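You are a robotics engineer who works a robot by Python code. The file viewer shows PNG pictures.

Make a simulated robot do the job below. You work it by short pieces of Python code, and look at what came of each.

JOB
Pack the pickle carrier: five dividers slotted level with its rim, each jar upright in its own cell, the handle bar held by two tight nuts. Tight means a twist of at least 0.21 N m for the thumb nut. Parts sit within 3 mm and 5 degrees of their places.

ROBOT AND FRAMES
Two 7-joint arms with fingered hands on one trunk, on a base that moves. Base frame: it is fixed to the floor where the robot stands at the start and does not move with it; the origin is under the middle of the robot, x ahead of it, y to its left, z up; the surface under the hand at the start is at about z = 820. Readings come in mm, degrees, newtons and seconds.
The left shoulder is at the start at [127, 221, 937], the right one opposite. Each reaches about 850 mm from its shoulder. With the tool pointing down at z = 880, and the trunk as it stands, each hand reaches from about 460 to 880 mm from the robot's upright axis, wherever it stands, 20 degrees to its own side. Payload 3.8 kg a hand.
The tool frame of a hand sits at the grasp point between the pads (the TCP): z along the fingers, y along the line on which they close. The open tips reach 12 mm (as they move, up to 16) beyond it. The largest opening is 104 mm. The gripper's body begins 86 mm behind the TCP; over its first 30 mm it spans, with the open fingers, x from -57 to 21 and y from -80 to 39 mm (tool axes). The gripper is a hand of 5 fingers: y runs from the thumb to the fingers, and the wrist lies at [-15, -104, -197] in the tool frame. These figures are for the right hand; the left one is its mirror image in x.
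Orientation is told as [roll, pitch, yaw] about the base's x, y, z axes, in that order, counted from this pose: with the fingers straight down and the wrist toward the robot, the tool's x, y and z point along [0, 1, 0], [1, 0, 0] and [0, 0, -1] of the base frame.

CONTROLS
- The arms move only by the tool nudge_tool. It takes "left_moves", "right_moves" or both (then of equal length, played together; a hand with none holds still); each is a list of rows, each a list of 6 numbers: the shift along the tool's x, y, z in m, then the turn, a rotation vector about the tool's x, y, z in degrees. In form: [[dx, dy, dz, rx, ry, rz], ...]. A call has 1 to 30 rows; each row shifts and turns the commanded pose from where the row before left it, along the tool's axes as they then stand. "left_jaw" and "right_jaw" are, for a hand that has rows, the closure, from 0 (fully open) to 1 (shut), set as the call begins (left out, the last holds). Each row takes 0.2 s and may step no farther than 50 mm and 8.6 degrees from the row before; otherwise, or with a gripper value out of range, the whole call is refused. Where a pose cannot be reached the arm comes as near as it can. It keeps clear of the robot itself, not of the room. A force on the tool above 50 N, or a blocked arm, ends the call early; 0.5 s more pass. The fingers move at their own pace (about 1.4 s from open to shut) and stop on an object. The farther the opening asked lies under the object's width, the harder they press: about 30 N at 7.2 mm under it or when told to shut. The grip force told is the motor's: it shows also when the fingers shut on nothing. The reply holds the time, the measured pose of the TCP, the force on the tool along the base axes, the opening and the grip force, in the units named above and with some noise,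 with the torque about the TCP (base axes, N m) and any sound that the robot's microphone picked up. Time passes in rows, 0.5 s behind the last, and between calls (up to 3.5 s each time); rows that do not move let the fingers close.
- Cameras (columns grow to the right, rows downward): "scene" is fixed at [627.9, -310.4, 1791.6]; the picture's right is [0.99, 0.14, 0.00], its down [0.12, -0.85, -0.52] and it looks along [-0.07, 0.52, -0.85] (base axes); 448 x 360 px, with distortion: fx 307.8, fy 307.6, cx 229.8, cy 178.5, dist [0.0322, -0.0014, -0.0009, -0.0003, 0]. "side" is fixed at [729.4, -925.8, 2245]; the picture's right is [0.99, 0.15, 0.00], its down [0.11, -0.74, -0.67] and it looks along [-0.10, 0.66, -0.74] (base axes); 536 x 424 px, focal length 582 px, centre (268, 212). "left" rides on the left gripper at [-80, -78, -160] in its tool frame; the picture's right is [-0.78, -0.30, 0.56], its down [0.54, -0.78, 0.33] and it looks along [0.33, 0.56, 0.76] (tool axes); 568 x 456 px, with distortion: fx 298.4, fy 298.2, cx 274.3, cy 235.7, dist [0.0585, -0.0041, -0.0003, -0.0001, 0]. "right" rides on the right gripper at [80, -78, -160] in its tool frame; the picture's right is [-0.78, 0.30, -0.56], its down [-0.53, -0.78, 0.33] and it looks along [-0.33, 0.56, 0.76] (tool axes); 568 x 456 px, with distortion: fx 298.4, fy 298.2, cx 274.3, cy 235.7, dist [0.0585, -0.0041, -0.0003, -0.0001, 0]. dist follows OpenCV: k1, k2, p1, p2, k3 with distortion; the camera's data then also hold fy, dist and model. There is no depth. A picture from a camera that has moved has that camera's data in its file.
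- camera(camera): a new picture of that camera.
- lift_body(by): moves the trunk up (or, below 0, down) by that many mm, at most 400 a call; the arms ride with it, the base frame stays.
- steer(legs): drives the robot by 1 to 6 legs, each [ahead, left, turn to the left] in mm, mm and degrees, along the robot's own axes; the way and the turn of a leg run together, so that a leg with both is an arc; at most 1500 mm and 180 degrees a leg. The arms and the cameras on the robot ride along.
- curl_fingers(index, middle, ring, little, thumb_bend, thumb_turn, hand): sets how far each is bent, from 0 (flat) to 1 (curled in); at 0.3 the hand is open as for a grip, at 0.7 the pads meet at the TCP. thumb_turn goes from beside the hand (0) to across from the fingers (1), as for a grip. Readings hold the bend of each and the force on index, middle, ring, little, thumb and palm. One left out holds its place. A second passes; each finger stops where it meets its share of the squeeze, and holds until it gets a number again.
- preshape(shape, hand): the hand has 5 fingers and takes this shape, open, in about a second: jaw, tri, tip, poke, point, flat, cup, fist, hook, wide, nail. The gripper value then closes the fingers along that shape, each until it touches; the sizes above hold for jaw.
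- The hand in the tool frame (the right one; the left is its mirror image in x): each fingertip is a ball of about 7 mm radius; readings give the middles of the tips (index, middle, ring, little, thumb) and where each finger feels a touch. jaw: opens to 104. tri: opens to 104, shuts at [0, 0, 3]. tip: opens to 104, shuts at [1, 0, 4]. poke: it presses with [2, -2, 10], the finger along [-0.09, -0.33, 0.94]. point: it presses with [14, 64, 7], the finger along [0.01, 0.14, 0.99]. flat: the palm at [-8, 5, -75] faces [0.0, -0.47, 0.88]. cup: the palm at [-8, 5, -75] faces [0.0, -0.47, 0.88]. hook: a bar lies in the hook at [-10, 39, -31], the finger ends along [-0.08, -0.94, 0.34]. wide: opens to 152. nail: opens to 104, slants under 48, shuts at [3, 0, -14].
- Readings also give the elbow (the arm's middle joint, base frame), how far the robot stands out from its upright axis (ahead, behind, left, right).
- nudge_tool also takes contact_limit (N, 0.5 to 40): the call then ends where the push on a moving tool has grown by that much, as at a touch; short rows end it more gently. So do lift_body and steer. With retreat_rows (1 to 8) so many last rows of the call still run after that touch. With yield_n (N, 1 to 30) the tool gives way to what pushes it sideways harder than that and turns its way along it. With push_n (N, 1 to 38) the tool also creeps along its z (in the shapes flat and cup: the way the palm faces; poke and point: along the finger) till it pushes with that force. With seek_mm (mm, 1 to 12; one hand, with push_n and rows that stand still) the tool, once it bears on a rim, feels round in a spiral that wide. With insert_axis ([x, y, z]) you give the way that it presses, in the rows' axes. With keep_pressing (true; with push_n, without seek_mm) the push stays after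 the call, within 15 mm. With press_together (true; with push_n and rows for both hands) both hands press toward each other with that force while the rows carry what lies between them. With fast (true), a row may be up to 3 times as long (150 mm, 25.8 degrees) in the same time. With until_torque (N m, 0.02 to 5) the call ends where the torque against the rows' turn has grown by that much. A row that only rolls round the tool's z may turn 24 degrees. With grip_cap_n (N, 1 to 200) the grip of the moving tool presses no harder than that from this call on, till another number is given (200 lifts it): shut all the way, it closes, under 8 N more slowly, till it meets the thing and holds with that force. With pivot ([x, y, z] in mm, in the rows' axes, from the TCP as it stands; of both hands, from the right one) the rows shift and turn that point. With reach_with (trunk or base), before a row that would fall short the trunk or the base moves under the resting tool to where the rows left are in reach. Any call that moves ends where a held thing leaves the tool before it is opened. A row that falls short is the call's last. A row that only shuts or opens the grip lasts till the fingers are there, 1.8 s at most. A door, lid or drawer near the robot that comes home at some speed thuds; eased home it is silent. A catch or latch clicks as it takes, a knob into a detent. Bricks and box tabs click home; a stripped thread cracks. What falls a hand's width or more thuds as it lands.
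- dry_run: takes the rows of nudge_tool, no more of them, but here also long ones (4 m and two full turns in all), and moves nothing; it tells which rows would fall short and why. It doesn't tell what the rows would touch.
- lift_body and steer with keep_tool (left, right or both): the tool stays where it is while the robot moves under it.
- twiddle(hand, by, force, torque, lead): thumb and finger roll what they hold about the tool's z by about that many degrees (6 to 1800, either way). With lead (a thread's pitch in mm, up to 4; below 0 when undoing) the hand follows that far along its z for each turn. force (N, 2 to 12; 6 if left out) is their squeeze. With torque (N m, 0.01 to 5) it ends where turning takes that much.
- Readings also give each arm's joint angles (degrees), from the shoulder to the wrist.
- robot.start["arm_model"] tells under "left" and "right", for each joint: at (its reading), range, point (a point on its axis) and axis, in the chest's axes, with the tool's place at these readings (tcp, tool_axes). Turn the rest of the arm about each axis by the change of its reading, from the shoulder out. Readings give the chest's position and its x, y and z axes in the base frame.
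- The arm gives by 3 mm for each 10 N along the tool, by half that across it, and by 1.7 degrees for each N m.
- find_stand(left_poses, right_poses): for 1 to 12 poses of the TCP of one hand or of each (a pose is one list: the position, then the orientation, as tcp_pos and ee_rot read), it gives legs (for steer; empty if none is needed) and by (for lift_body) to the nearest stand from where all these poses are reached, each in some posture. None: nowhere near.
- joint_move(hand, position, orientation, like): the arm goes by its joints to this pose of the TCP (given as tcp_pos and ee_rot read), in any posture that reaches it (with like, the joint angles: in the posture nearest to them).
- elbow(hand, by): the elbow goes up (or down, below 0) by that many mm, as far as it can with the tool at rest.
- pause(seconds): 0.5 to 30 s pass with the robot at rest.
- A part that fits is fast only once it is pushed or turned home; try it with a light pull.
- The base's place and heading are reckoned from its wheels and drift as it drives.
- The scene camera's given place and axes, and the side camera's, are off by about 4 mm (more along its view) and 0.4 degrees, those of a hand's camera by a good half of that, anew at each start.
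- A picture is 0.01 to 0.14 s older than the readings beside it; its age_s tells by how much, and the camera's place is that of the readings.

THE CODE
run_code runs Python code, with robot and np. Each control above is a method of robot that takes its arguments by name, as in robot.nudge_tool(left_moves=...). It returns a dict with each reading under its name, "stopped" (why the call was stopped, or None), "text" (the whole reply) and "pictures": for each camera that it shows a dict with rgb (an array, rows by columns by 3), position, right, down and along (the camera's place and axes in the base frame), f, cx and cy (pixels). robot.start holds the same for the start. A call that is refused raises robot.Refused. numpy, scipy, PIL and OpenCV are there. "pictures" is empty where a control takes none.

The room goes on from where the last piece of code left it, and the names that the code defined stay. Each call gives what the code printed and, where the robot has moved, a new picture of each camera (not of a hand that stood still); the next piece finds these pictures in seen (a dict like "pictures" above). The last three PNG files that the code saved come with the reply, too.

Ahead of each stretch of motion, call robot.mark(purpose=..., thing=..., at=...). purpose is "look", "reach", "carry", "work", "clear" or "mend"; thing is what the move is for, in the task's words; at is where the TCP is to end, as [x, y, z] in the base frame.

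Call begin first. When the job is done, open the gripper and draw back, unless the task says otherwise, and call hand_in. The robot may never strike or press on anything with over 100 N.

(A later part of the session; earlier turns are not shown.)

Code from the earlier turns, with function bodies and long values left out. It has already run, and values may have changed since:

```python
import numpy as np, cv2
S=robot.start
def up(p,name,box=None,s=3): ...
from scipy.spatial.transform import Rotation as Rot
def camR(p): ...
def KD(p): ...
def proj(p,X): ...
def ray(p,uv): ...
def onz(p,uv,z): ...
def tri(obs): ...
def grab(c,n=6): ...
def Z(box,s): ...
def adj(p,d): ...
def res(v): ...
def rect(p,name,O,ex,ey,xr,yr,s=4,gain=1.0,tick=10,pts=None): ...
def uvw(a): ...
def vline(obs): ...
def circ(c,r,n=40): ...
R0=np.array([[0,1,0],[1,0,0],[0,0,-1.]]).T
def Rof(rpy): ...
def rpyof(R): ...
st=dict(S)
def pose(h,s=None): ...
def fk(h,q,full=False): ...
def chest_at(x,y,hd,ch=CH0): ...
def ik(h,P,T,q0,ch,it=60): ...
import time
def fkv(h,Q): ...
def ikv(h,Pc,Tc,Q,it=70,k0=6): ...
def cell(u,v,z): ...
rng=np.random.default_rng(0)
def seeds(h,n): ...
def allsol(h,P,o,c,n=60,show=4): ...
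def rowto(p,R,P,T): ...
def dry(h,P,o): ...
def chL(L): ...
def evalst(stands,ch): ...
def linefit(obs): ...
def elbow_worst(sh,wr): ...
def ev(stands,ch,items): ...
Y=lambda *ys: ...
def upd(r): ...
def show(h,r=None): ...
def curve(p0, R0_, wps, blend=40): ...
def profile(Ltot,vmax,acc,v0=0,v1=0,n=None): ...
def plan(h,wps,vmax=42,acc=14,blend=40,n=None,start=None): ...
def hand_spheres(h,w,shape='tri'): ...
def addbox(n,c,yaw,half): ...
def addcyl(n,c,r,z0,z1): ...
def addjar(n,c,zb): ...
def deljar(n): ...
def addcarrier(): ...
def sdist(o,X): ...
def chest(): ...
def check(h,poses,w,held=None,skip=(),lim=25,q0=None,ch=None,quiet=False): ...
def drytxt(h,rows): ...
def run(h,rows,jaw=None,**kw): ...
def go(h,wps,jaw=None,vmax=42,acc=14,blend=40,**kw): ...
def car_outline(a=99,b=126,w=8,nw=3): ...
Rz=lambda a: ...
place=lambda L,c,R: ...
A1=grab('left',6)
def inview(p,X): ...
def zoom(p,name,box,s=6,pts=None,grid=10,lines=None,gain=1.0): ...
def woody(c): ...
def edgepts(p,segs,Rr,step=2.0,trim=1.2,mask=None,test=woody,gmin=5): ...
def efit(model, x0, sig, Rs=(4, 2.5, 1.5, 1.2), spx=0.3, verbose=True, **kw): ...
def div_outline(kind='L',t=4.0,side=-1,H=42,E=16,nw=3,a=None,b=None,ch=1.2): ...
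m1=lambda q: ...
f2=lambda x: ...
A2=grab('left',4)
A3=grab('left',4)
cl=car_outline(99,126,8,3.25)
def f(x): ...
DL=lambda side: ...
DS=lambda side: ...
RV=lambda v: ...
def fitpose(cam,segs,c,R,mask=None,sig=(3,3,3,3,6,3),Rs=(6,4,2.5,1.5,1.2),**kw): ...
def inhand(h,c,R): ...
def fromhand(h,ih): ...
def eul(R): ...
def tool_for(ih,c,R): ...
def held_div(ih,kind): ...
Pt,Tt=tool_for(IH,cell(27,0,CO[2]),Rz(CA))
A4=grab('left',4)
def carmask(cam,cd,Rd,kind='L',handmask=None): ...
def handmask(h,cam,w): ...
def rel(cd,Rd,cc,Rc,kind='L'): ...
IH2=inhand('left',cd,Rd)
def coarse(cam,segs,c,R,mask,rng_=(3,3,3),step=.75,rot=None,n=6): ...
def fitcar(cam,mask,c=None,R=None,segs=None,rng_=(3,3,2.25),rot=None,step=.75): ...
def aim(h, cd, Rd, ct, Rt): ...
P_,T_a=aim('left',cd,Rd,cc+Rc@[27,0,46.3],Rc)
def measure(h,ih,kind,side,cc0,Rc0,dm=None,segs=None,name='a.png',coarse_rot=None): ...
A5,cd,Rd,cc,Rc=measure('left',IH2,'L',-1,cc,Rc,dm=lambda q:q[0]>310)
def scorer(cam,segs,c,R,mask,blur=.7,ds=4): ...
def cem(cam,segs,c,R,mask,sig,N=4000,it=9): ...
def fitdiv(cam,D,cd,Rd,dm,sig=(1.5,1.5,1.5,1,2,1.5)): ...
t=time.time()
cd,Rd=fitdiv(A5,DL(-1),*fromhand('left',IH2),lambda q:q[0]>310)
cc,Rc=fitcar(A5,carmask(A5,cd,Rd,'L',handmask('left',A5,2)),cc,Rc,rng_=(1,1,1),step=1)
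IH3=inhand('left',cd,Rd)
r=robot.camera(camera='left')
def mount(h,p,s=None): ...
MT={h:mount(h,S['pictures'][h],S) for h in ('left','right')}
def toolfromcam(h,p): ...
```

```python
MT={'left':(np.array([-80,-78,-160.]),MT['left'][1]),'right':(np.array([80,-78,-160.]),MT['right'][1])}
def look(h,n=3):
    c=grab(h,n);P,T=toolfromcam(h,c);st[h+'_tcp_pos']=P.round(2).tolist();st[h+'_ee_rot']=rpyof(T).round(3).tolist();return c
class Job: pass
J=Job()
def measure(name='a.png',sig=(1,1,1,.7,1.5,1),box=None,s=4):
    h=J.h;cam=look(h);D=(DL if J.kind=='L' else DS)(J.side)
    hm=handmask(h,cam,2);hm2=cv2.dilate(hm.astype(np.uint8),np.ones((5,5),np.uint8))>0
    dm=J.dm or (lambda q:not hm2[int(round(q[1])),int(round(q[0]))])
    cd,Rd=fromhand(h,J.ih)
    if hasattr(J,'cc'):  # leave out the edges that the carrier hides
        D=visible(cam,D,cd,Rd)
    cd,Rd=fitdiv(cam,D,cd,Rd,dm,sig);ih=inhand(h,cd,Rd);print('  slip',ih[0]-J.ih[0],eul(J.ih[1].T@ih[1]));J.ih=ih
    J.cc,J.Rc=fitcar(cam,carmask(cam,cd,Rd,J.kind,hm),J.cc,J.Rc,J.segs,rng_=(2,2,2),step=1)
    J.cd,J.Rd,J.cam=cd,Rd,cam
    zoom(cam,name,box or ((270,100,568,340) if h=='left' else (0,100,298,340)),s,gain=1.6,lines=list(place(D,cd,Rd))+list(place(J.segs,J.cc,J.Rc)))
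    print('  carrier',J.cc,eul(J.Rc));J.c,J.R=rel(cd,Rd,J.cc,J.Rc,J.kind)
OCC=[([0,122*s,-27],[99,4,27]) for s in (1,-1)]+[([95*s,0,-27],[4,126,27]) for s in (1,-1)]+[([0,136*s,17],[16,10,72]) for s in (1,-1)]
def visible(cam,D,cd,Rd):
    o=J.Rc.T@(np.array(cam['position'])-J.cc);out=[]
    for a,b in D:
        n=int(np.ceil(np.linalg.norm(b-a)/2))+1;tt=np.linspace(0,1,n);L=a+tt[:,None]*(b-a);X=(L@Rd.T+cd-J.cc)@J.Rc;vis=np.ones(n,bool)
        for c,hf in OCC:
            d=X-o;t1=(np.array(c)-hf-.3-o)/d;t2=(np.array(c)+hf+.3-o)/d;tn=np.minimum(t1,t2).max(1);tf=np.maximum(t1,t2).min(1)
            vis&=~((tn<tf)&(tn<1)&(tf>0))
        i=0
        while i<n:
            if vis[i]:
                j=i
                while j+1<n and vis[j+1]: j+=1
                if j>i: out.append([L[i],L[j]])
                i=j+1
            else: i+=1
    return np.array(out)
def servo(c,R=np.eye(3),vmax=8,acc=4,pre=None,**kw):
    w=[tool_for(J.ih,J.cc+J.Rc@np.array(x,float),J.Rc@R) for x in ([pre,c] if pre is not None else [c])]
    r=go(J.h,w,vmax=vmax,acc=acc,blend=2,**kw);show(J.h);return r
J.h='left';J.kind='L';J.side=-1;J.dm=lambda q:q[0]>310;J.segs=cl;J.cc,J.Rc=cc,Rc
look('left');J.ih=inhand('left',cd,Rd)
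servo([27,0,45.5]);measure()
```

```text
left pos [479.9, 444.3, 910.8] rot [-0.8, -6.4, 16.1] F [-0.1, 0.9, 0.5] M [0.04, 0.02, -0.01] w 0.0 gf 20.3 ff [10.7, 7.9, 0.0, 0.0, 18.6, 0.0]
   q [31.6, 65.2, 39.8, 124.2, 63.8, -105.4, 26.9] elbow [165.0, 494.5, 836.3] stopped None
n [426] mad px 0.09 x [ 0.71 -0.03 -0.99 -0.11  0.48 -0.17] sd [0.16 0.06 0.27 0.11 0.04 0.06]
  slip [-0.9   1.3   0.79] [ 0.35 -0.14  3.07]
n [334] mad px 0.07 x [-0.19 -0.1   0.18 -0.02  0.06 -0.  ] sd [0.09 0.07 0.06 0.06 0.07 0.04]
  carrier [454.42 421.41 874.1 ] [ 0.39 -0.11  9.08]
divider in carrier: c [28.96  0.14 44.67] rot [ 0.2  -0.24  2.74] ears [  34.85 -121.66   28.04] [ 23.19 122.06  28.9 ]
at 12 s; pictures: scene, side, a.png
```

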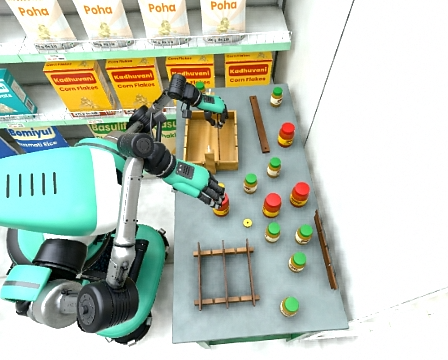

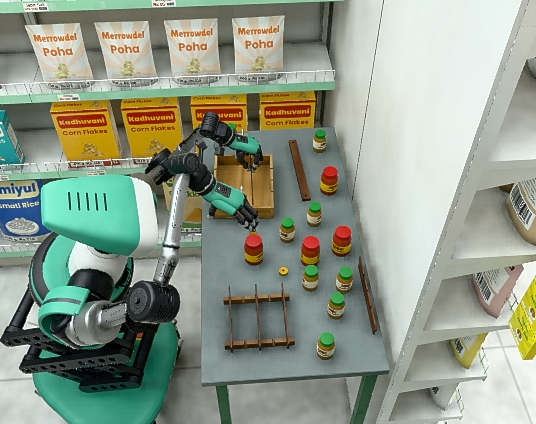

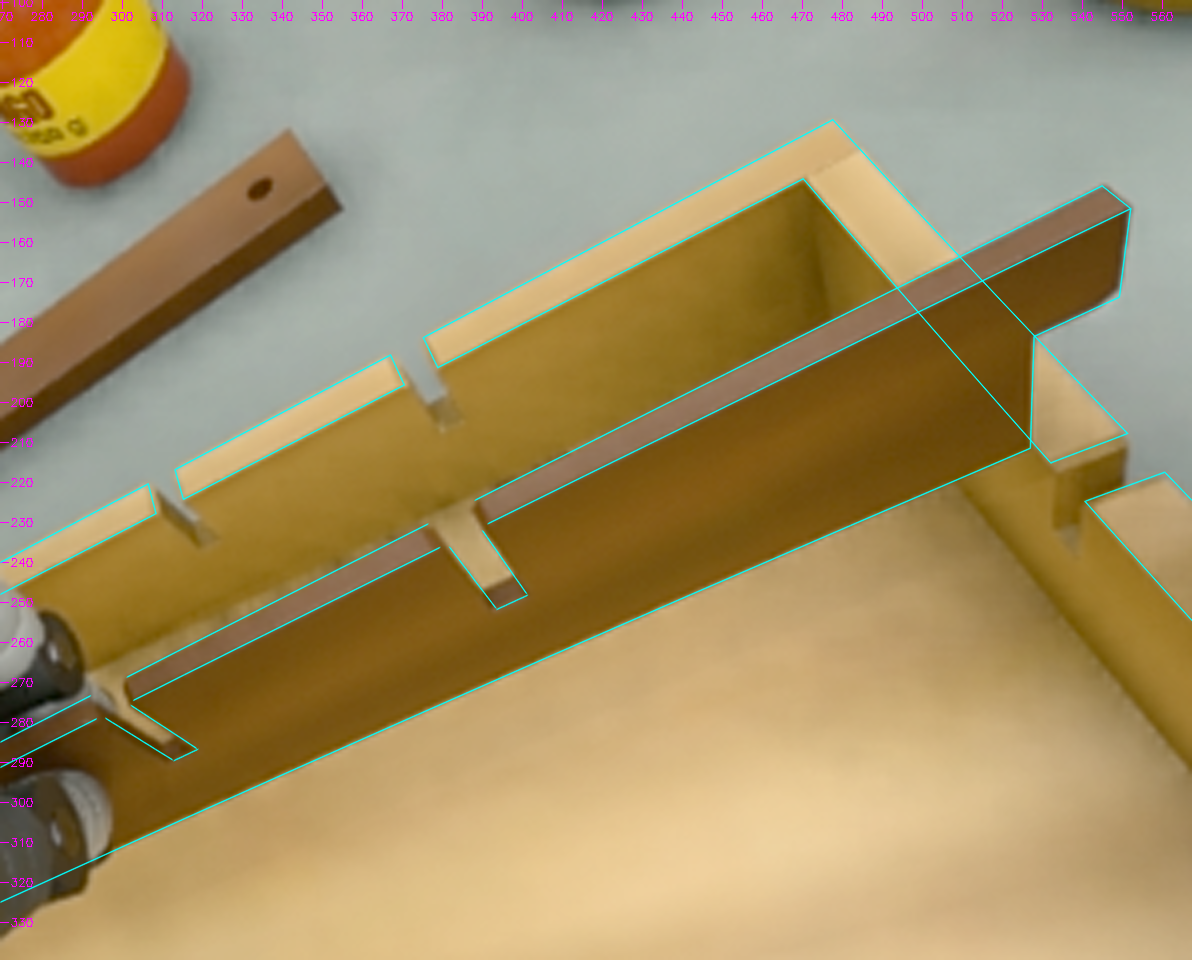

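```python
print(st['left_fingertips'],st['left_bend'])
def endpx(cam):
    # where the far top edge crosses column 500
    col=cam['rgb'][130:200,520].astype(float);m=(col[:,0]<150)&(col[:,0]-col[:,2]>20);return 130+int(m.argmax())
for i in range(6):
    r=upd(robot.pause(seconds=0.5));c=robot.camera(camera='left')['pictures']['left']
    print(r['t'],r['left_fingertips'],r['left_finger forces'],r['left_grip_force'],r['left_tcp_pos'],toolfromcam('left',c)[0],endpx(c))
```

```text
[[-6.8, 2.4, 4.1], [8.0, 3.6, 2.6], [25.4, -3.5, -64.7], [37.8, -4.6, -70.2], [-1.3, -9.2, 2.2]] [0.7, 0.71, 1.0, 1.0, 0.67, 1.0]
12.8 [[-6.8, 3.9, 3.4], [10.6, 3.6, 4.0], [25.4, -3.5, -64.7], [37.8, -4.6, -70.2], [-1.3, -9.2, 2.2]] [11.5, 6.2, 0.1, 0.0, 17.6, 0.0] 20.0 [479.9, 444.3, 910.8] [480.46 445.28 908.46] 130
13.3 [[-8.1, 2.3, 3.3], [8.3, 4.2, 3.6], [25.4, -3.5, -64.7], [37.8, -4.6, -70.2], [-1.3, -9.2, 2.2]] [12.2, 6.3, 0.1, 0.0, 18.7, 0.1] 19.9 [479.9, 444.3, 910.8] [480.45 445.28 908.36] 131
13.8 [[-8.1, 2.3, 3.3], [8.3, 4.2, 3.6], [25.4, -3.5, -64.7], [37.8, -4.6, -70.2], [-1.3, -9.2, 2.2]] [12.4, 6.7, 0.0, 0.1, 19.0, 0.0] 19.7 [479.9, 444.3, 910.8] [480.45 445.29 908.46] 134
14.3 [[-7.3, 3.0, 5.2], [6.9, 4.7, 3.8], [25.4, -3.5, -64.7], [37.8, -4.6, -70.2], [-1.3, -9.6, 1.4]] [11.6, 9.0, 0.0, 0.0, 20.4, 0.0] 19.9 [479.9, 444.3, 910.8] [480.45 445.29 908.46] 140
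14.8 [[-9.6, 2.1, 3.8], [7.4, 6.9, 3.8], [25.4, -3.5, -64.7], [37.8, -4.6, -70.2], [-0.7, -8.9, 1.7]] [11.7, 7.9, 0.1, 0.0, 19.6, 0.0] 20.3 [479.9, 444.3, 910.8] [480.55 445.3  908.46] 174
15.3 [[-9.6, 2.1, 3.8], [7.4, 6.9, 3.8], [25.4, -3.5, -64.7], [37.8, -4.6, -70.2], [-0.7, -8.9, 1.7]] [11.7, 7.9, 0.0, 0.1, 19.7, 0.1] 19.7 [479.9, 444.3, 910.8] [480.46 445.29 908.47] 174
at 15 s; pictures: scene, side
```

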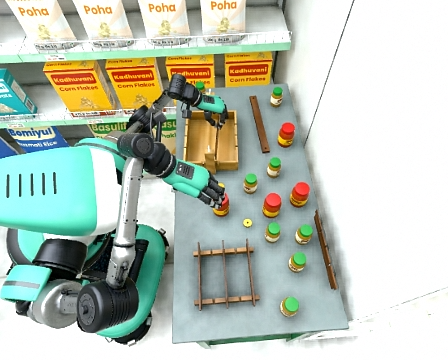

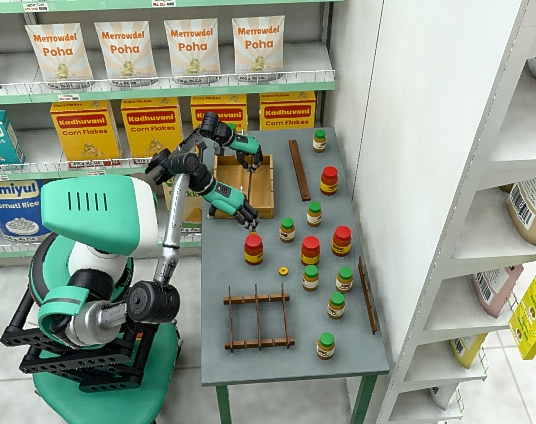

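```python
for i in range(3):
    measure(sig=(1.5,1.5,1.5,1,2,2.5))
    r=upd(robot.pause(seconds=0.5));print(r['t'],r['left_finger forces'],r['left_bend'])
measure(sig=(1.5,1.5,1.5,1,2,2.5))
```

```text
n [425] mad px 0.08 x [ 0.12  0.26 -0.19 -0.48 -0.22 -0.28] sd [0.19 0.07 0.34 0.14 0.05 0.07]
  slip [-0.52 -2.01 -1.45] [-3.01  0.53 -5.98]
n [333] mad px 0.08 x [-0.27  0.11  0.07 -0.04 -0.08 -0.02] sd [0.1  0.07 0.07 0.06 0.08 0.04]
  carrier [454.13 421.47 874.17] [ 0.35 -0.19  9.06]
divider in carrier: c [27.12 -0.81 45.81] rot [-2.74  0.39 -3.21] ears [  20.18 -123.25   35.47] [ 33.76 120.09  23.79]
15.8 [11.7, 8.1, 0.0, 0.0, 19.6, 0.0] [0.71, 0.7, 1.0, 1.0, 0.67, 1.0]
n [425] mad px 0.07 x [ 0.4   0.33 -0.69 -0.57 -0.01 -0.3 ] sd [0.18 0.07 0.33 0.13 0.05 0.07]
  slip [ 0.01 -0.03 -0.08] [ 0.01 -0.01  0.01]
n [330] mad px 0.08 x [ 0.12 -0.1  -0.16  0.05  0.03  0.02] sd [0.12 0.08 0.06 0.06 0.09 0.04]
  carrier [454.27 421.4  874.01] [ 0.4  -0.17  9.08]
divider in carrier: c [26.93 -0.68 45.96] rot [-2.79  0.35 -3.23] ears [  19.96 -123.13   35.71] [ 33.61 120.2   23.85]
16.3 [13.4, 7.7, 0.0, 0.0, 21.1, 0.0] [0.71, 0.71, 1.0, 1.0, 0.67, 1.0]
n [435] mad px 0.06 x [ 0.4   0.06 -0.7  -0.16  0.23 -0.1 ] sd [0.13 0.05 0.23 0.1  0.04 0.06]
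  slip [0.03 1.77 1.18] [ 1.79 -0.81  5.84]
n [335] mad px 0.08 x [ 0.1   0.01  0.11 -0.02  0.08 -0.01] sd [0.09 0.07 0.06 0.06 0.07 0.04]
  carrier [454.37 421.42 874.12] [ 0.39 -0.08  9.07]
divider in carrier: c [28.63 -0.46 45.01] rot [-0.94 -0.26  2.66] ears [  34.37 -122.57   30.8 ] [ 23.07 121.13  26.82]
16.9 [11.3, 6.4, 0.0, 0.0, 17.8, 0.0] [0.7, 0.71, 1.0, 1.0, 0.67, 1.0]
n [419] mad px 0.06 x [ 0.45  0.11 -0.58 -0.28  0.39 -0.22] sd [0.12 0.07 0.2  0.11 0.04 0.06]
  slip [-0.57  1.29  0.16] [ 0.62 -0.13  3.98]
n [335] mad px 0.11 x [ 0.42  0.18  0.02 -0.14  0.3  -0.15] sd [0.1  0.07 0.06 0.06 0.08 0.04]
  carrier [454.76 421.67 874.14] [0.25 0.21 8.92]
divider in carrier: c [29.34 -1.07 45.13] rot [-0.23 -0.64  6.79] ears [  43.95 -122.26   29.42] [ 15.1  120.03  28.45]
at 17 s; pictures: scene, side, a.png
```

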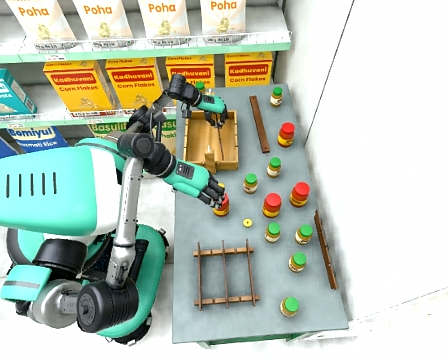

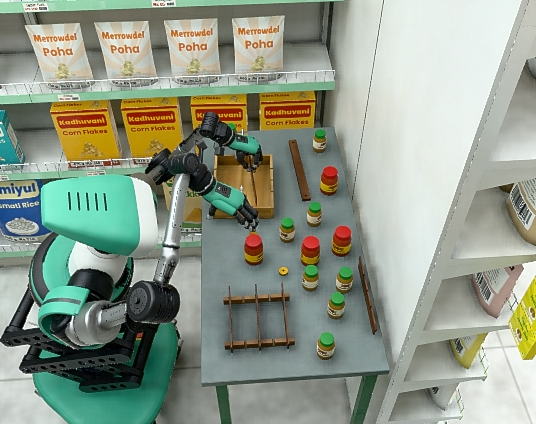

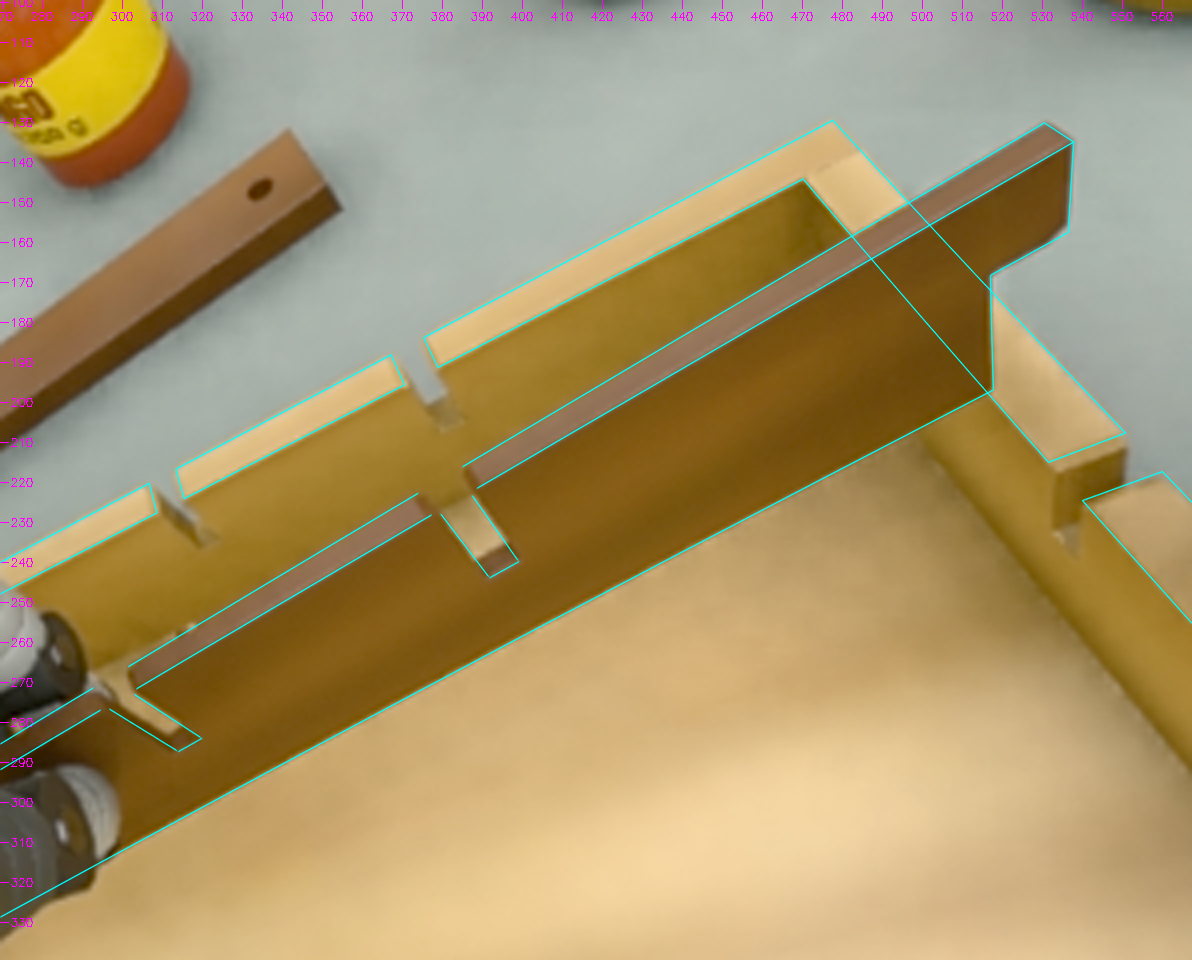

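```python
def quick(sig=(1.5,1.5,1.5,1.5,2,3.5)):
    h=J.h;cam=look(h,1);D=(DL if J.kind=='L' else DS)(J.side)
    hm2=cv2.dilate(handmask(h,cam,2).astype(np.uint8),np.ones((5,5),np.uint8))>0
    dm=J.dm or (lambda q:not hm2[int(round(q[1])),int(round(q[0]))])
    cd,Rd=cem(cam,D,*fromhand(h,J.ih),dm,sig);cd,Rd=fitpose(cam,D,cd,Rd,dm,Rs=(1.5,1.2),sig=(2,2,2,2,2,2),verbose=False)
    J.ih=inhand(h,cd,Rd);return J.ih[0].round(1),eul(R0@J.ih[1]).round(1)
print(quick())
r=run('left',[[0]*6],jaw=1.0,grip_cap_n=200);print(r['t'],r['left_finger forces'],r['left_grip_force'],r['left_bend'],quick())
for i in range(4):
    r=upd(robot.pause(seconds=0.5));print(r['t'],r['left_finger forces'],r['left_grip_force'],r['left_bend'],quick())
```

```text
(array([-20.7,  -0.9, -10.7]), array([ 0.7,  6. , -0.3]))
17.4 [16.8, 11.3, 0.0, 0.0, 28.2, 0.0] 30.2 [0.7, 0.71, 1.0, 1.0, 0.67, 1.0] (array([-20.7,  -1. , -10.7]), array([ 0.8,  6.9, -1.1]))
18.0 [16.9, 11.2, 0.0, 0.0, 28.2, 0.1] 29.7 [0.7, 0.71, 1.0, 1.0, 0.67, 1.0] (array([-20.6,  -0.8, -10.8]), array([ 0.8,  7.1, -0.8]))
18.5 [16.9, 11.3, 0.1, 0.0, 28.2, 0.0] 30.0 [0.7, 0.71, 1.0, 1.0, 0.67, 1.0] (array([-20.6,  -0.8, -10.8]), array([ 0.9,  7.1, -0.8]))
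19.0 [16.7, 11.8, 0.1, 0.0, 28.4, 0.1] 29.9 [0.7, 0.71, 1.0, 1.0, 0.67, 1.0] (array([-20.5,  -0.9, -10.6]), array([ 0.5,  7.2, -1.8]))
19.5 [16.7, 11.7, 0.0, 0.0, 28.4, 0.0] 30.2 [0.7, 0.71, 1.0, 1.0, 0.67, 1.0] (array([-20.6,  -0.9, -10.5]), array([ 0.4,  7.2, -1.8]))
at 19 s; pictures: scene, side
```

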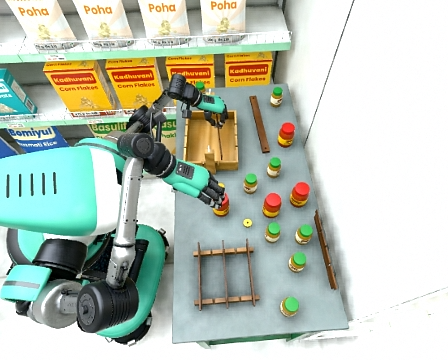

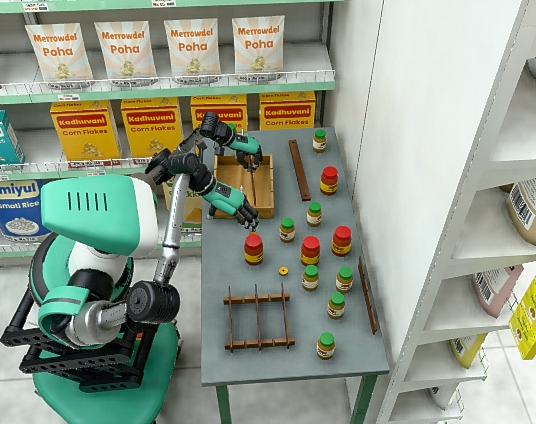

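```python
measure()
servo([27,0,46]);measure()
for i in range(4):
    r=upd(robot.pause(seconds=0.5));print(r['t'],r['left_finger forces'],r['left_grip_force'],r['left_bend'],quick())
measure()
```

```text
n [425] mad px 0.07 x [ 0.07  0.05 -0.22 -0.07  0.33 -0.02] sd [0.13 0.07 0.21 0.11 0.04 0.07]
  slip [-0.02  0.    0.  ] [0.01 0.   0.01]
n [335] mad px 0.12 x [ 0.12 -0.04 -0.02 -0.    0.07  0.  ] sd [0.09 0.06 0.06 0.05 0.06 0.03]
  carrier [454.88 421.65 874.12] [0.24 0.28 8.92]
divider in carrier: c [29.22 -0.96 45.05] rot [-0.29  0.47  5.35] ears [  40.48 -122.52   29.46] [ 17.71 120.41  28.24]
left pos [479.4, 446.2, 910.4] rot [-0.6, -6.5, 11.0] F [0.6, 0.6, -0.4] M [-0.01, 0.0, 0.04] w 0.0 gf 30.3 ff [16.2, 12.2, 0.1, 0.0, 28.3, 0.0]
   q [31.9, 64.1, 40.8, 122.6, 66.3, -104.5, 21.3] elbow [164.0, 492.9, 832.2] stopped None
n [427] mad px 0.08 x [ 0.64  0.05 -1.15 -0.41  0.23 -0.22] sd [0.15 0.07 0.24 0.12 0.04 0.07]
  slip [ 0.03 -0.02  0.19] [-0.24  0.07 -0.45]
n [332] mad px 0.10 x [ 0.01  0.46  0.4   0.01 -0.15 -0.19] sd [0.08 0.07 0.06 0.06 0.06 0.03]
  carrier [455.13 420.12 874.51] [0.26 0.13 8.73]
divider in carrier: c [28.03  0.68 45.37] rot [-0.48  0.57 -0.12] ears [  27.62 -121.45   30.2 ] [ 28.11 122.54  28.15]
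21.5 [13.6, 11.6, 0.0, 0.0, 25.2, 0.1] 29.6 [0.71, 0.7, 1.0, 1.0, 0.67, 1.0] (array([-12.8,   0.9,  -8.9]), array([-4.3, 11.4, -5.6]))
22.0 [13.5, 14.5, 0.0, 0.0, 28.0, 0.1] 30.0 [0.71, 0.7, 1.0, 1.0, 0.67, 1.0] (array([-6.9,  0.8, -9.4]), array([-1.8, 11.6, -3.8]))
22.5 [13.9, 13.3, 0.0, 0.1, 27.2, 0.0] 30.3 [0.71, 0.7, 1.0, 1.0, 0.67, 1.0] (array([-5.4,  2.3, -6.9]), array([-1.3, 14.7, -3.6]))
23.1 [14.5, 13.3, 0.0, 0.1, 27.9, 0.0] 30.1 [0.71, 0.7, 1.0, 1.0, 0.67, 1.0] (array([-3.8,  1.1, -9.5]), array([-2.7, 18.7, -4.8]))
n [170] mad px 0.20 x [ 0.68 -0.2  -0.12  0.1  -0.16 -0.28] sd [0.39 0.11 0.37 0.2  0.21 0.21]
  slip [-0.19 -0.22 -0.31] [0.22 0.55 0.26]
n [340] mad px 0.10 x [ 0.11  0.01  0.05 -0.01  0.02  0.01] sd [0.08 0.09 0.06 0.06 0.06 0.04]
  carrier [455.24 420.15 874.56] [0.25 0.14 8.74]
divider in carrier: c [29.2  17.2  44.96] rot [-2.78 12.53 -2.45] ears [  21.73 -105.23   34.95] [ 29.58 138.37  23.39]
at 23 s; pictures: scene, left, side, a.png
```

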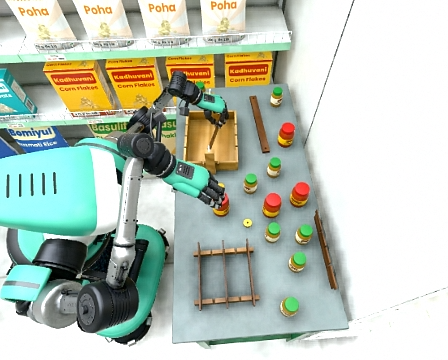

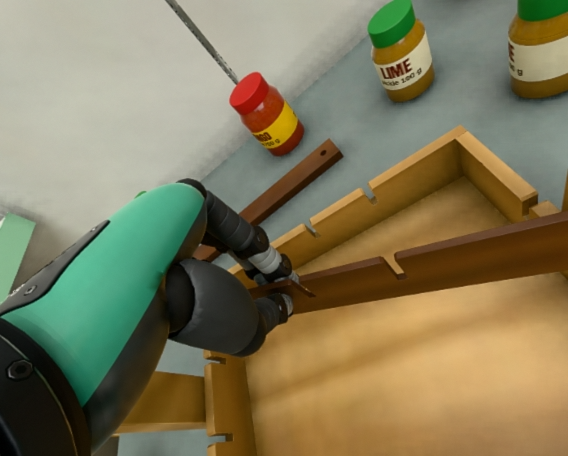

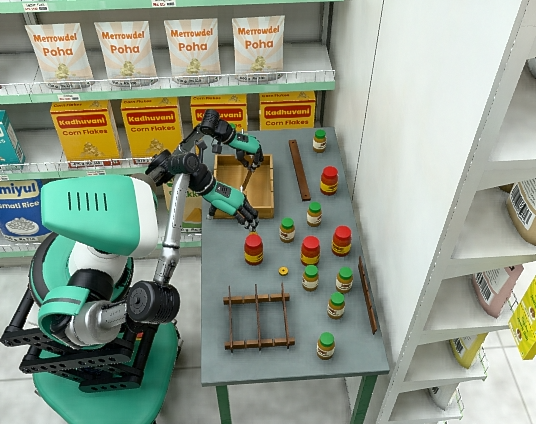

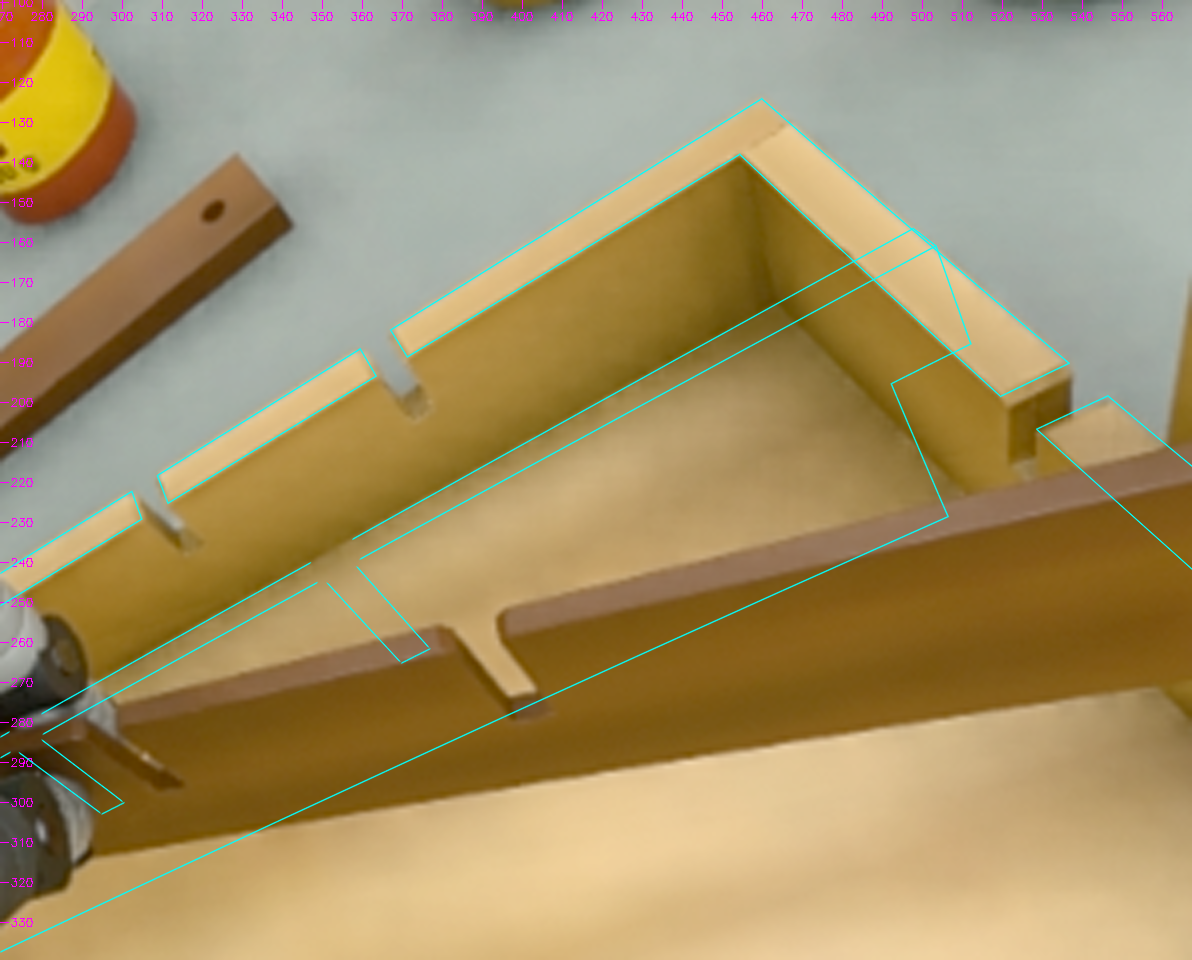

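```python
def ih_yaw(ih,a):
    Rr=RV([0,0,a]);return Rr@ih[0],Rr@ih[1]
J.ih=ih_yaw(IH2,9)
print(quick((2,2,2,2,3,3)));measure()
for i in range(4):
    r=upd(robot.pause(seconds=0.5));print(r['t'],r['left_finger forces'],r['left_grip_force'],r['left_bend'],quick())
print(r['text'])
measure()
```

```text
(array([-17.4,  -4.8, -11.5]), array([ -2.6,  11.2, -18.4]))
n [386] mad px 0.10 x [ 0.44  0.48 -0.71 -1.01  0.09 -0.59] sd [0.35 0.13 0.6  0.21 0.12 0.11]
  slip [-0.01 -0.03 -0.05] [-0.05 -0.02 -0.03]
n [371] mad px 0.11 x [ 0.09 -0.05 -0.    0.02  0.05  0.01] sd [0.08 0.09 0.06 0.06 0.07 0.04]
  carrier [455.34 420.12 874.56] [0.27 0.2  8.74]
divider in carrier: c [23.7   3.67 46.18] rot [ -1.4    4.5  -16.09] ears [ -11.21 -113.6    33.01] [ 55.94 120.9   27.06]
23.6 [13.6, 13.7, 0.1, 0.0, 27.2, 0.0] 30.0 [0.71, 0.7, 1.0, 1.0, 0.67, 1.0] (array([-18.1,  -4.6, -11.7]), array([ -2.1,  10.9, -17. ]))
24.1 [16.0, 13.8, 0.1, 0.0, 29.7, 0.0] 30.0 [0.71, 0.7, 1.0, 1.0, 0.67, 1.0] (array([-18.4,  -3.3, -10.9]), array([ -0.4,  11. , -12.8]))
24.6 [16.5, 14.2, 0.0, 0.0, 30.6, 0.0] 30.1 [0.71, 0.7, 1.0, 1.0, 0.67, 1.0] (array([-19.1,  -3. , -10.5]), array([ -0.4,  10.2, -11.3]))
25.1 [16.4, 14.3, 0.1, 0.0, 30.5, 0.0] 29.3 [0.71, 0.7, 1.0, 1.0, 0.67, 1.0] (array([-19.1,  -3. , -10.7]), array([ -0.3,  10.2, -11.2]))
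t: 25.1
left_tcp_pos: [479.4, 446.2, 910.4]
left_ee_rot: [-0.6, -6.5, 11.1]
left_wrist_force: [0.3, -0.4, -0.4]
left_mean force: [-0.07, 0.08, -0.48]
left_moment: [-0.01, 0.0, -0.02]
left_grip_width: 0.0
left_grip_force: 29.3
left_shape: tri
left_bend: [0.71, 0.7, 1.0, 1.0, 0.67, 1.0]
left_finger forces: [16.4, 14.3, 0.1, 0.0, 30.5, 0.0]
left_fingertips: [[-8.9, 2.3, 3.8], [7.3, 4.5, 3.9], [25.4, -3.5, -64.7], [37.8, -4.6, -70.2], [1.6, -9.6, 1.6]]
left_touch: [[-7.6, -2.2, 3.2], [9.4, 1.2, 3.1], -, -, [0.8, -4.0, 1.7]]
left_joint angles: [31.9, 64.1, 40.8, 122.6, 66.3, -104.5, 21.3]
left_elbow: [164.0, 492.9, 832.2]
right_tcp_pos: [493.9, 52.8, 1100.2]
right_ee_rot: [0.0, 0.2, 0.0]
right_wrist_force: [-0.2, -0.4, 0.2]
right_mean force: [0.17, 0.11, -0.45]
right_moment: [0.0, -0.01, 0.0]
right_grip_width: 103.6
right_grip_force: 0.1
right_shape: jaw
right_bend: [0.3, 0.3, 0.3, 0.3, 0.3, 0.97]
right_finger forces: [0.0, 0.1, 0.0, 0.0, 0.1, 0.0]
right_fingertips: [[6.4, 57.4, 2.5], [-11.5, 59.5, 3.9], [-28.5, 58.9, 0.0], [-42.9, 56.3, -19.0], [-0.1, -59.2, 2.8]]
right_joint angles: [148.2, 7.3, -63.4, 79.2, -98.8, 115.0, -110.9]
right_elbow: [361.5, -230.5, 1105.9]
trunk travel left (down, up): [-50.0, 406.0]
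robot x, y, heading: [-1.4, -3.6, 0.1]
stands out: [570.0, 316.0, 562.0, 306.0]
chest position: [91.0, -0.6, 952.7]
chest axes: [[0.9097, -0.0001, -0.4153], [0.0, 1.0, -0.0002], [0.4153, 0.0001, 0.9097]]
n [423] mad px 0.08 x [ 0.36  0.03 -0.62 -0.15  0.27 -0.06] sd [0.17 0.06 0.28 0.12 0.05 0.07]
  slip [ 0.   -0.03 -0.09] [ 0.03 -0.01  0.01]
n [338] mad px 0.10 x [-0.1   0.04  0.02 -0.02 -0.04 -0.01] sd [0.09 0.1  0.06 0.06 0.07 0.04]
  carrier [455.23 420.14 874.58] [0.24 0.16 8.73]
divider in carrier: c [25.67  2.01 45.64] rot [ 0.18  3.42 -8.93] ears [   5.76 -118.31   29.09] [ 43.69 122.73  29.85]
at 25 s; pictures: scene, side, a.png
```

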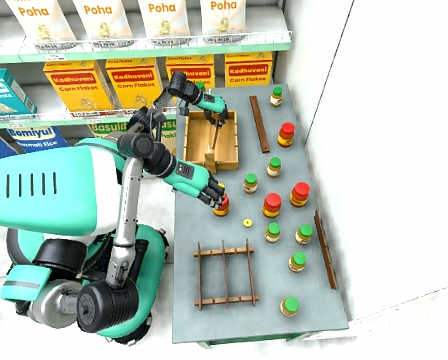

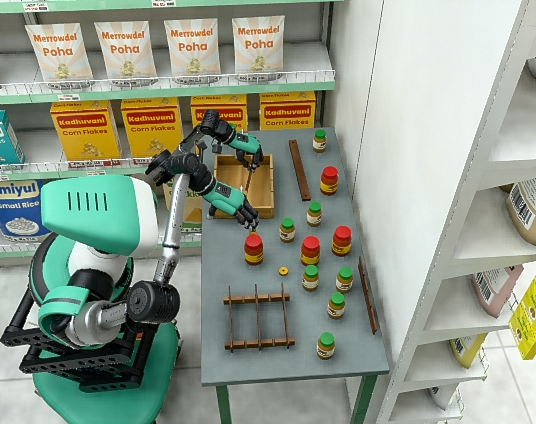

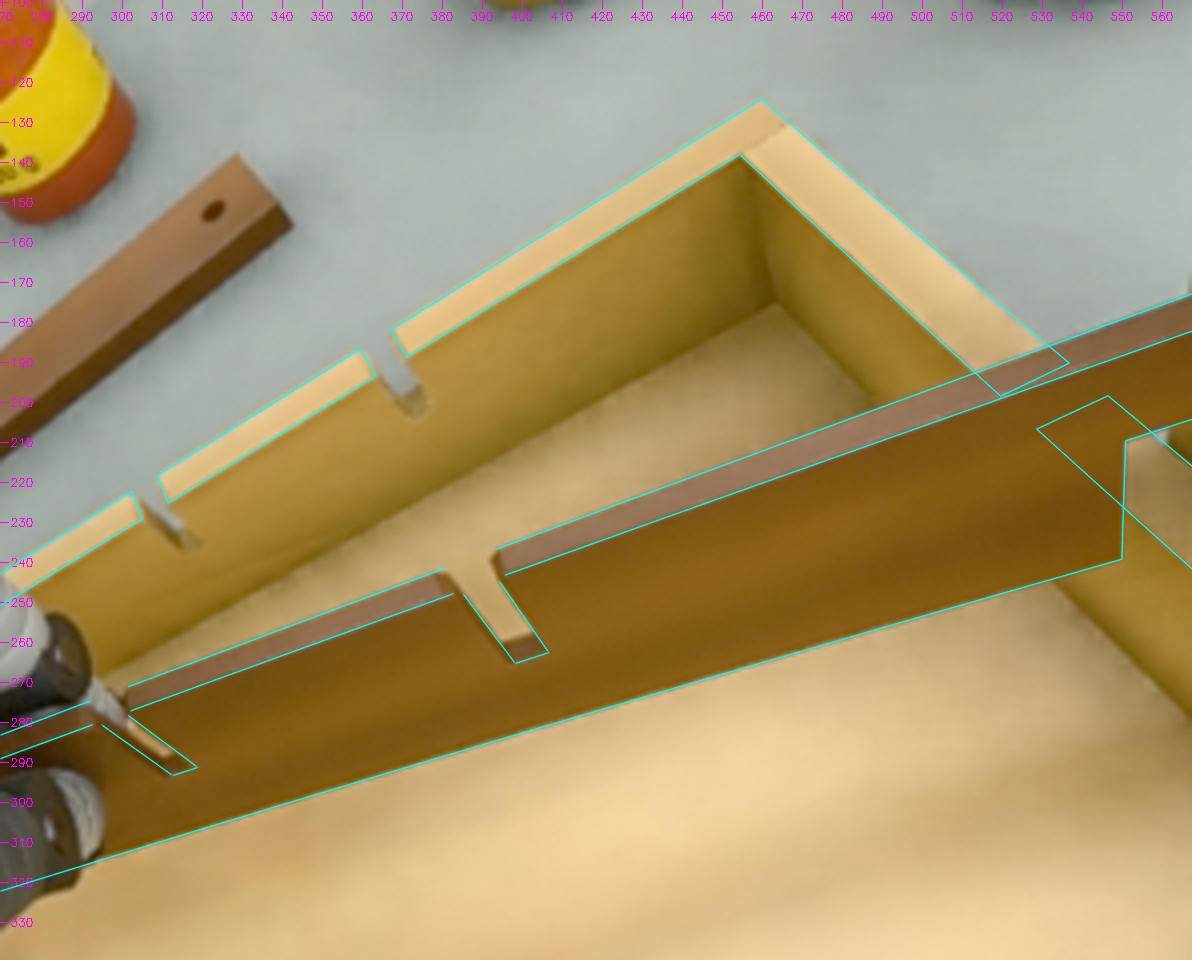

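```python
Rw=Rot.from_euler('xyz',[0,0,-8],degrees=True).as_matrix()
servo([27,0,17.5],Rw,vmax=6,acc=3,pre=[27,0,44],contact_limit=4);measure(sig=(1.5,1.5,1.5,1.5,2,4))
```

```text
left pos [482.0, 444.9, 883.0] rot [-1.4, -10.0, 11.8] F [0.1, 0.6, 0.4] M [-0.02, 0.02, 0.01] w 0.0 gf 30.0 ff [17.5, 10.9, 0.1, 0.0, 28.6, 0.1]
   q [27.3, 55.9, 43.9, 127.6, 60.3, -101.9, 19.1] elbow [154.7, 474.2, 793.2] stopped None
n [401] mad px 0.06 x [ 0.47 -0.03 -0.81 -0.07  0.24  0.03] sd [0.15 0.08 0.22 0.11 0.05 0.07]
  slip [-1.03  3.59  0.81] [ 0.74 -1.38 13.14]
n [355] mad px 0.12 x [-0.37  0.4  -0.1   0.   -0.29  0.11] sd [0.08 0.07 0.05 0.05 0.05 0.03]
  carrier [453.67 421.32 874.49] [ 0.25 -0.13  8.84]
divider in carrier: c [30.61 -0.86 18.42] rot [ 0.88 -1.34  4.87] ears [  41.36 -122.13    0.36] [ 20.58 120.96   4.09]
at 28 s; pictures: scene, left, side, a.png
```

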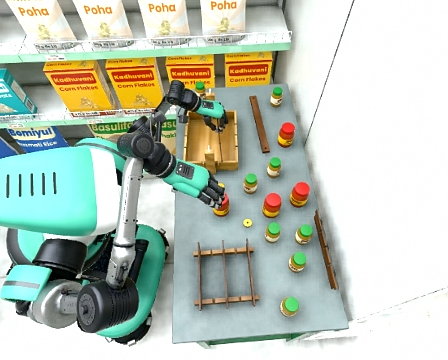

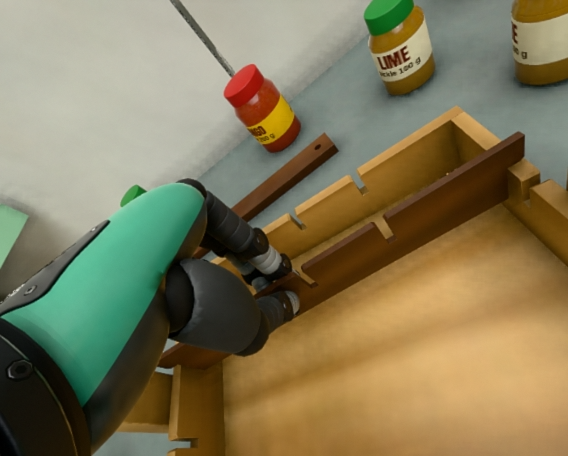

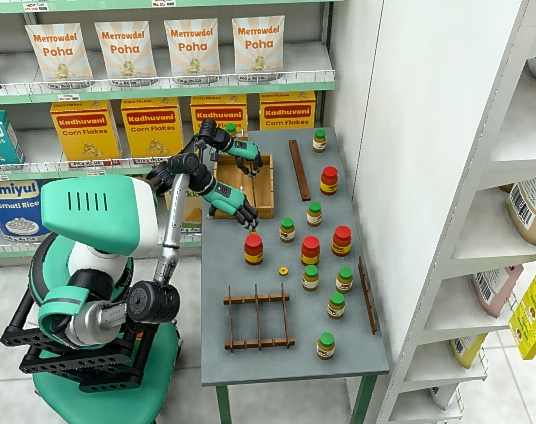

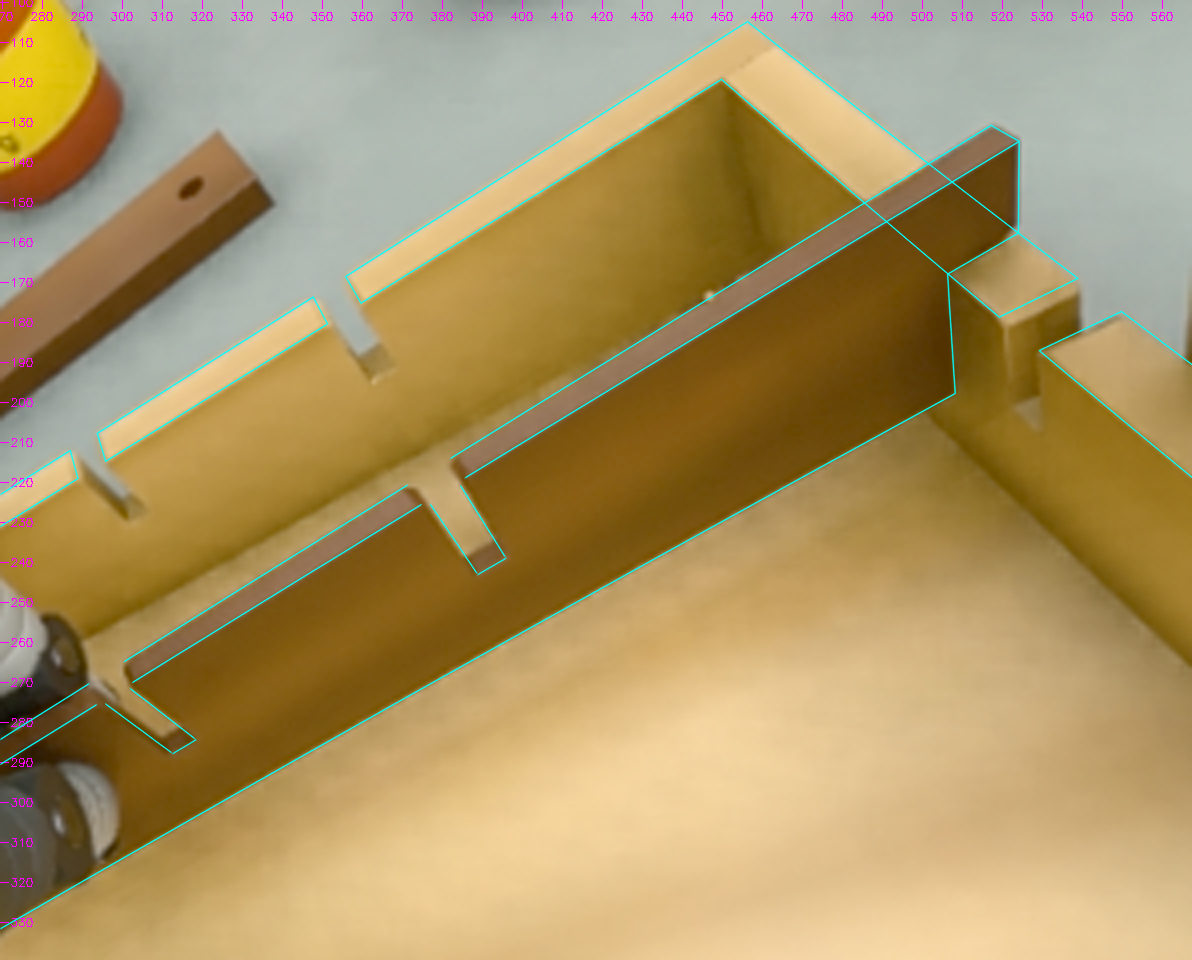

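```python
robot.mark(purpose='mend',thing='long divider',at=Pt.round().tolist())
r=upd(robot.curl_fingers(ring=1.0,hand='left'));print(r['t'],r['left_finger forces'],r['left_grip_force'],r['left_bend'],r['left_shape'],r['stopped'],quick((1.5,1.5,1.5,1.5,2,5)))
for i in range(4):
    r=upd(robot.pause(seconds=0.5));print(r['t'],r['left_finger forces'],r['left_grip_force'],r['left_bend'],quick())
measure()
```

```text
28.4 [17.5, 11.4, 0.1, 0.0, 28.7, 0.0] 28.3 [0.7, 0.71, 1.0, 1.0, 0.67, 1.0] fingers None (array([-19.9,   1.7,  -9.8]), array([3.1, 8.8, 4.4]))
28.9 [17.4, 11.3, 0.0, 0.0, 28.6, 0.1] 28.7 [0.7, 0.71, 1.0, 1.0, 0.67, 1.0] (array([-19.9,   1.8,  -9.7]), array([3.1, 8.8, 4.4]))
29.4 [17.3, 11.3, 0.0, 0.0, 28.7, 0.1] 28.7 [0.7, 0.71, 1.0, 1.0, 0.67, 1.0] (array([-19.9,   1.8,  -9.7]), array([3.1, 8.8, 4.4]))
29.9 [17.4, 11.2, 0.0, 0.0, 28.8, 0.1] 28.6 [0.7, 0.71, 1.0, 1.0, 0.67, 1.0] (array([-20. ,   1.8,  -9.8]), array([3.1, 8.8, 4.4]))
30.4 [17.4, 11.3, 0.0, 0.0, 28.7, 0.0] 28.5 [0.7, 0.71, 1.0, 1.0, 0.67, 1.0] (array([-19.9,   1.8,  -9.7]), array([3.1, 8.8, 4.4]))
n [389] mad px 0.07 x [ 0.18 -0.04 -0.24  0.02  0.18  0.01] sd [0.17 0.07 0.24 0.11 0.05 0.07]
  slip [-0.01 -0.01 -0.03] [ 0.01 -0.    0.01]
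n [342] mad px 0.11 x [ 0.    0.1   0.09 -0.03  0.02  0.  ] sd [0.08 0.07 0.05 0.05 0.05 0.03]
  carrier [453.65 421.42 874.58] [ 0.21 -0.11  8.84]
divider in carrier: c [31.93 -0.59 18.27] rot [ 0.79 -1.02  7.13] ears [  47.35 -121.37    0.39] [ 17.02 120.71   3.77]
at 30 s; pictures: scene, side, a.png
```

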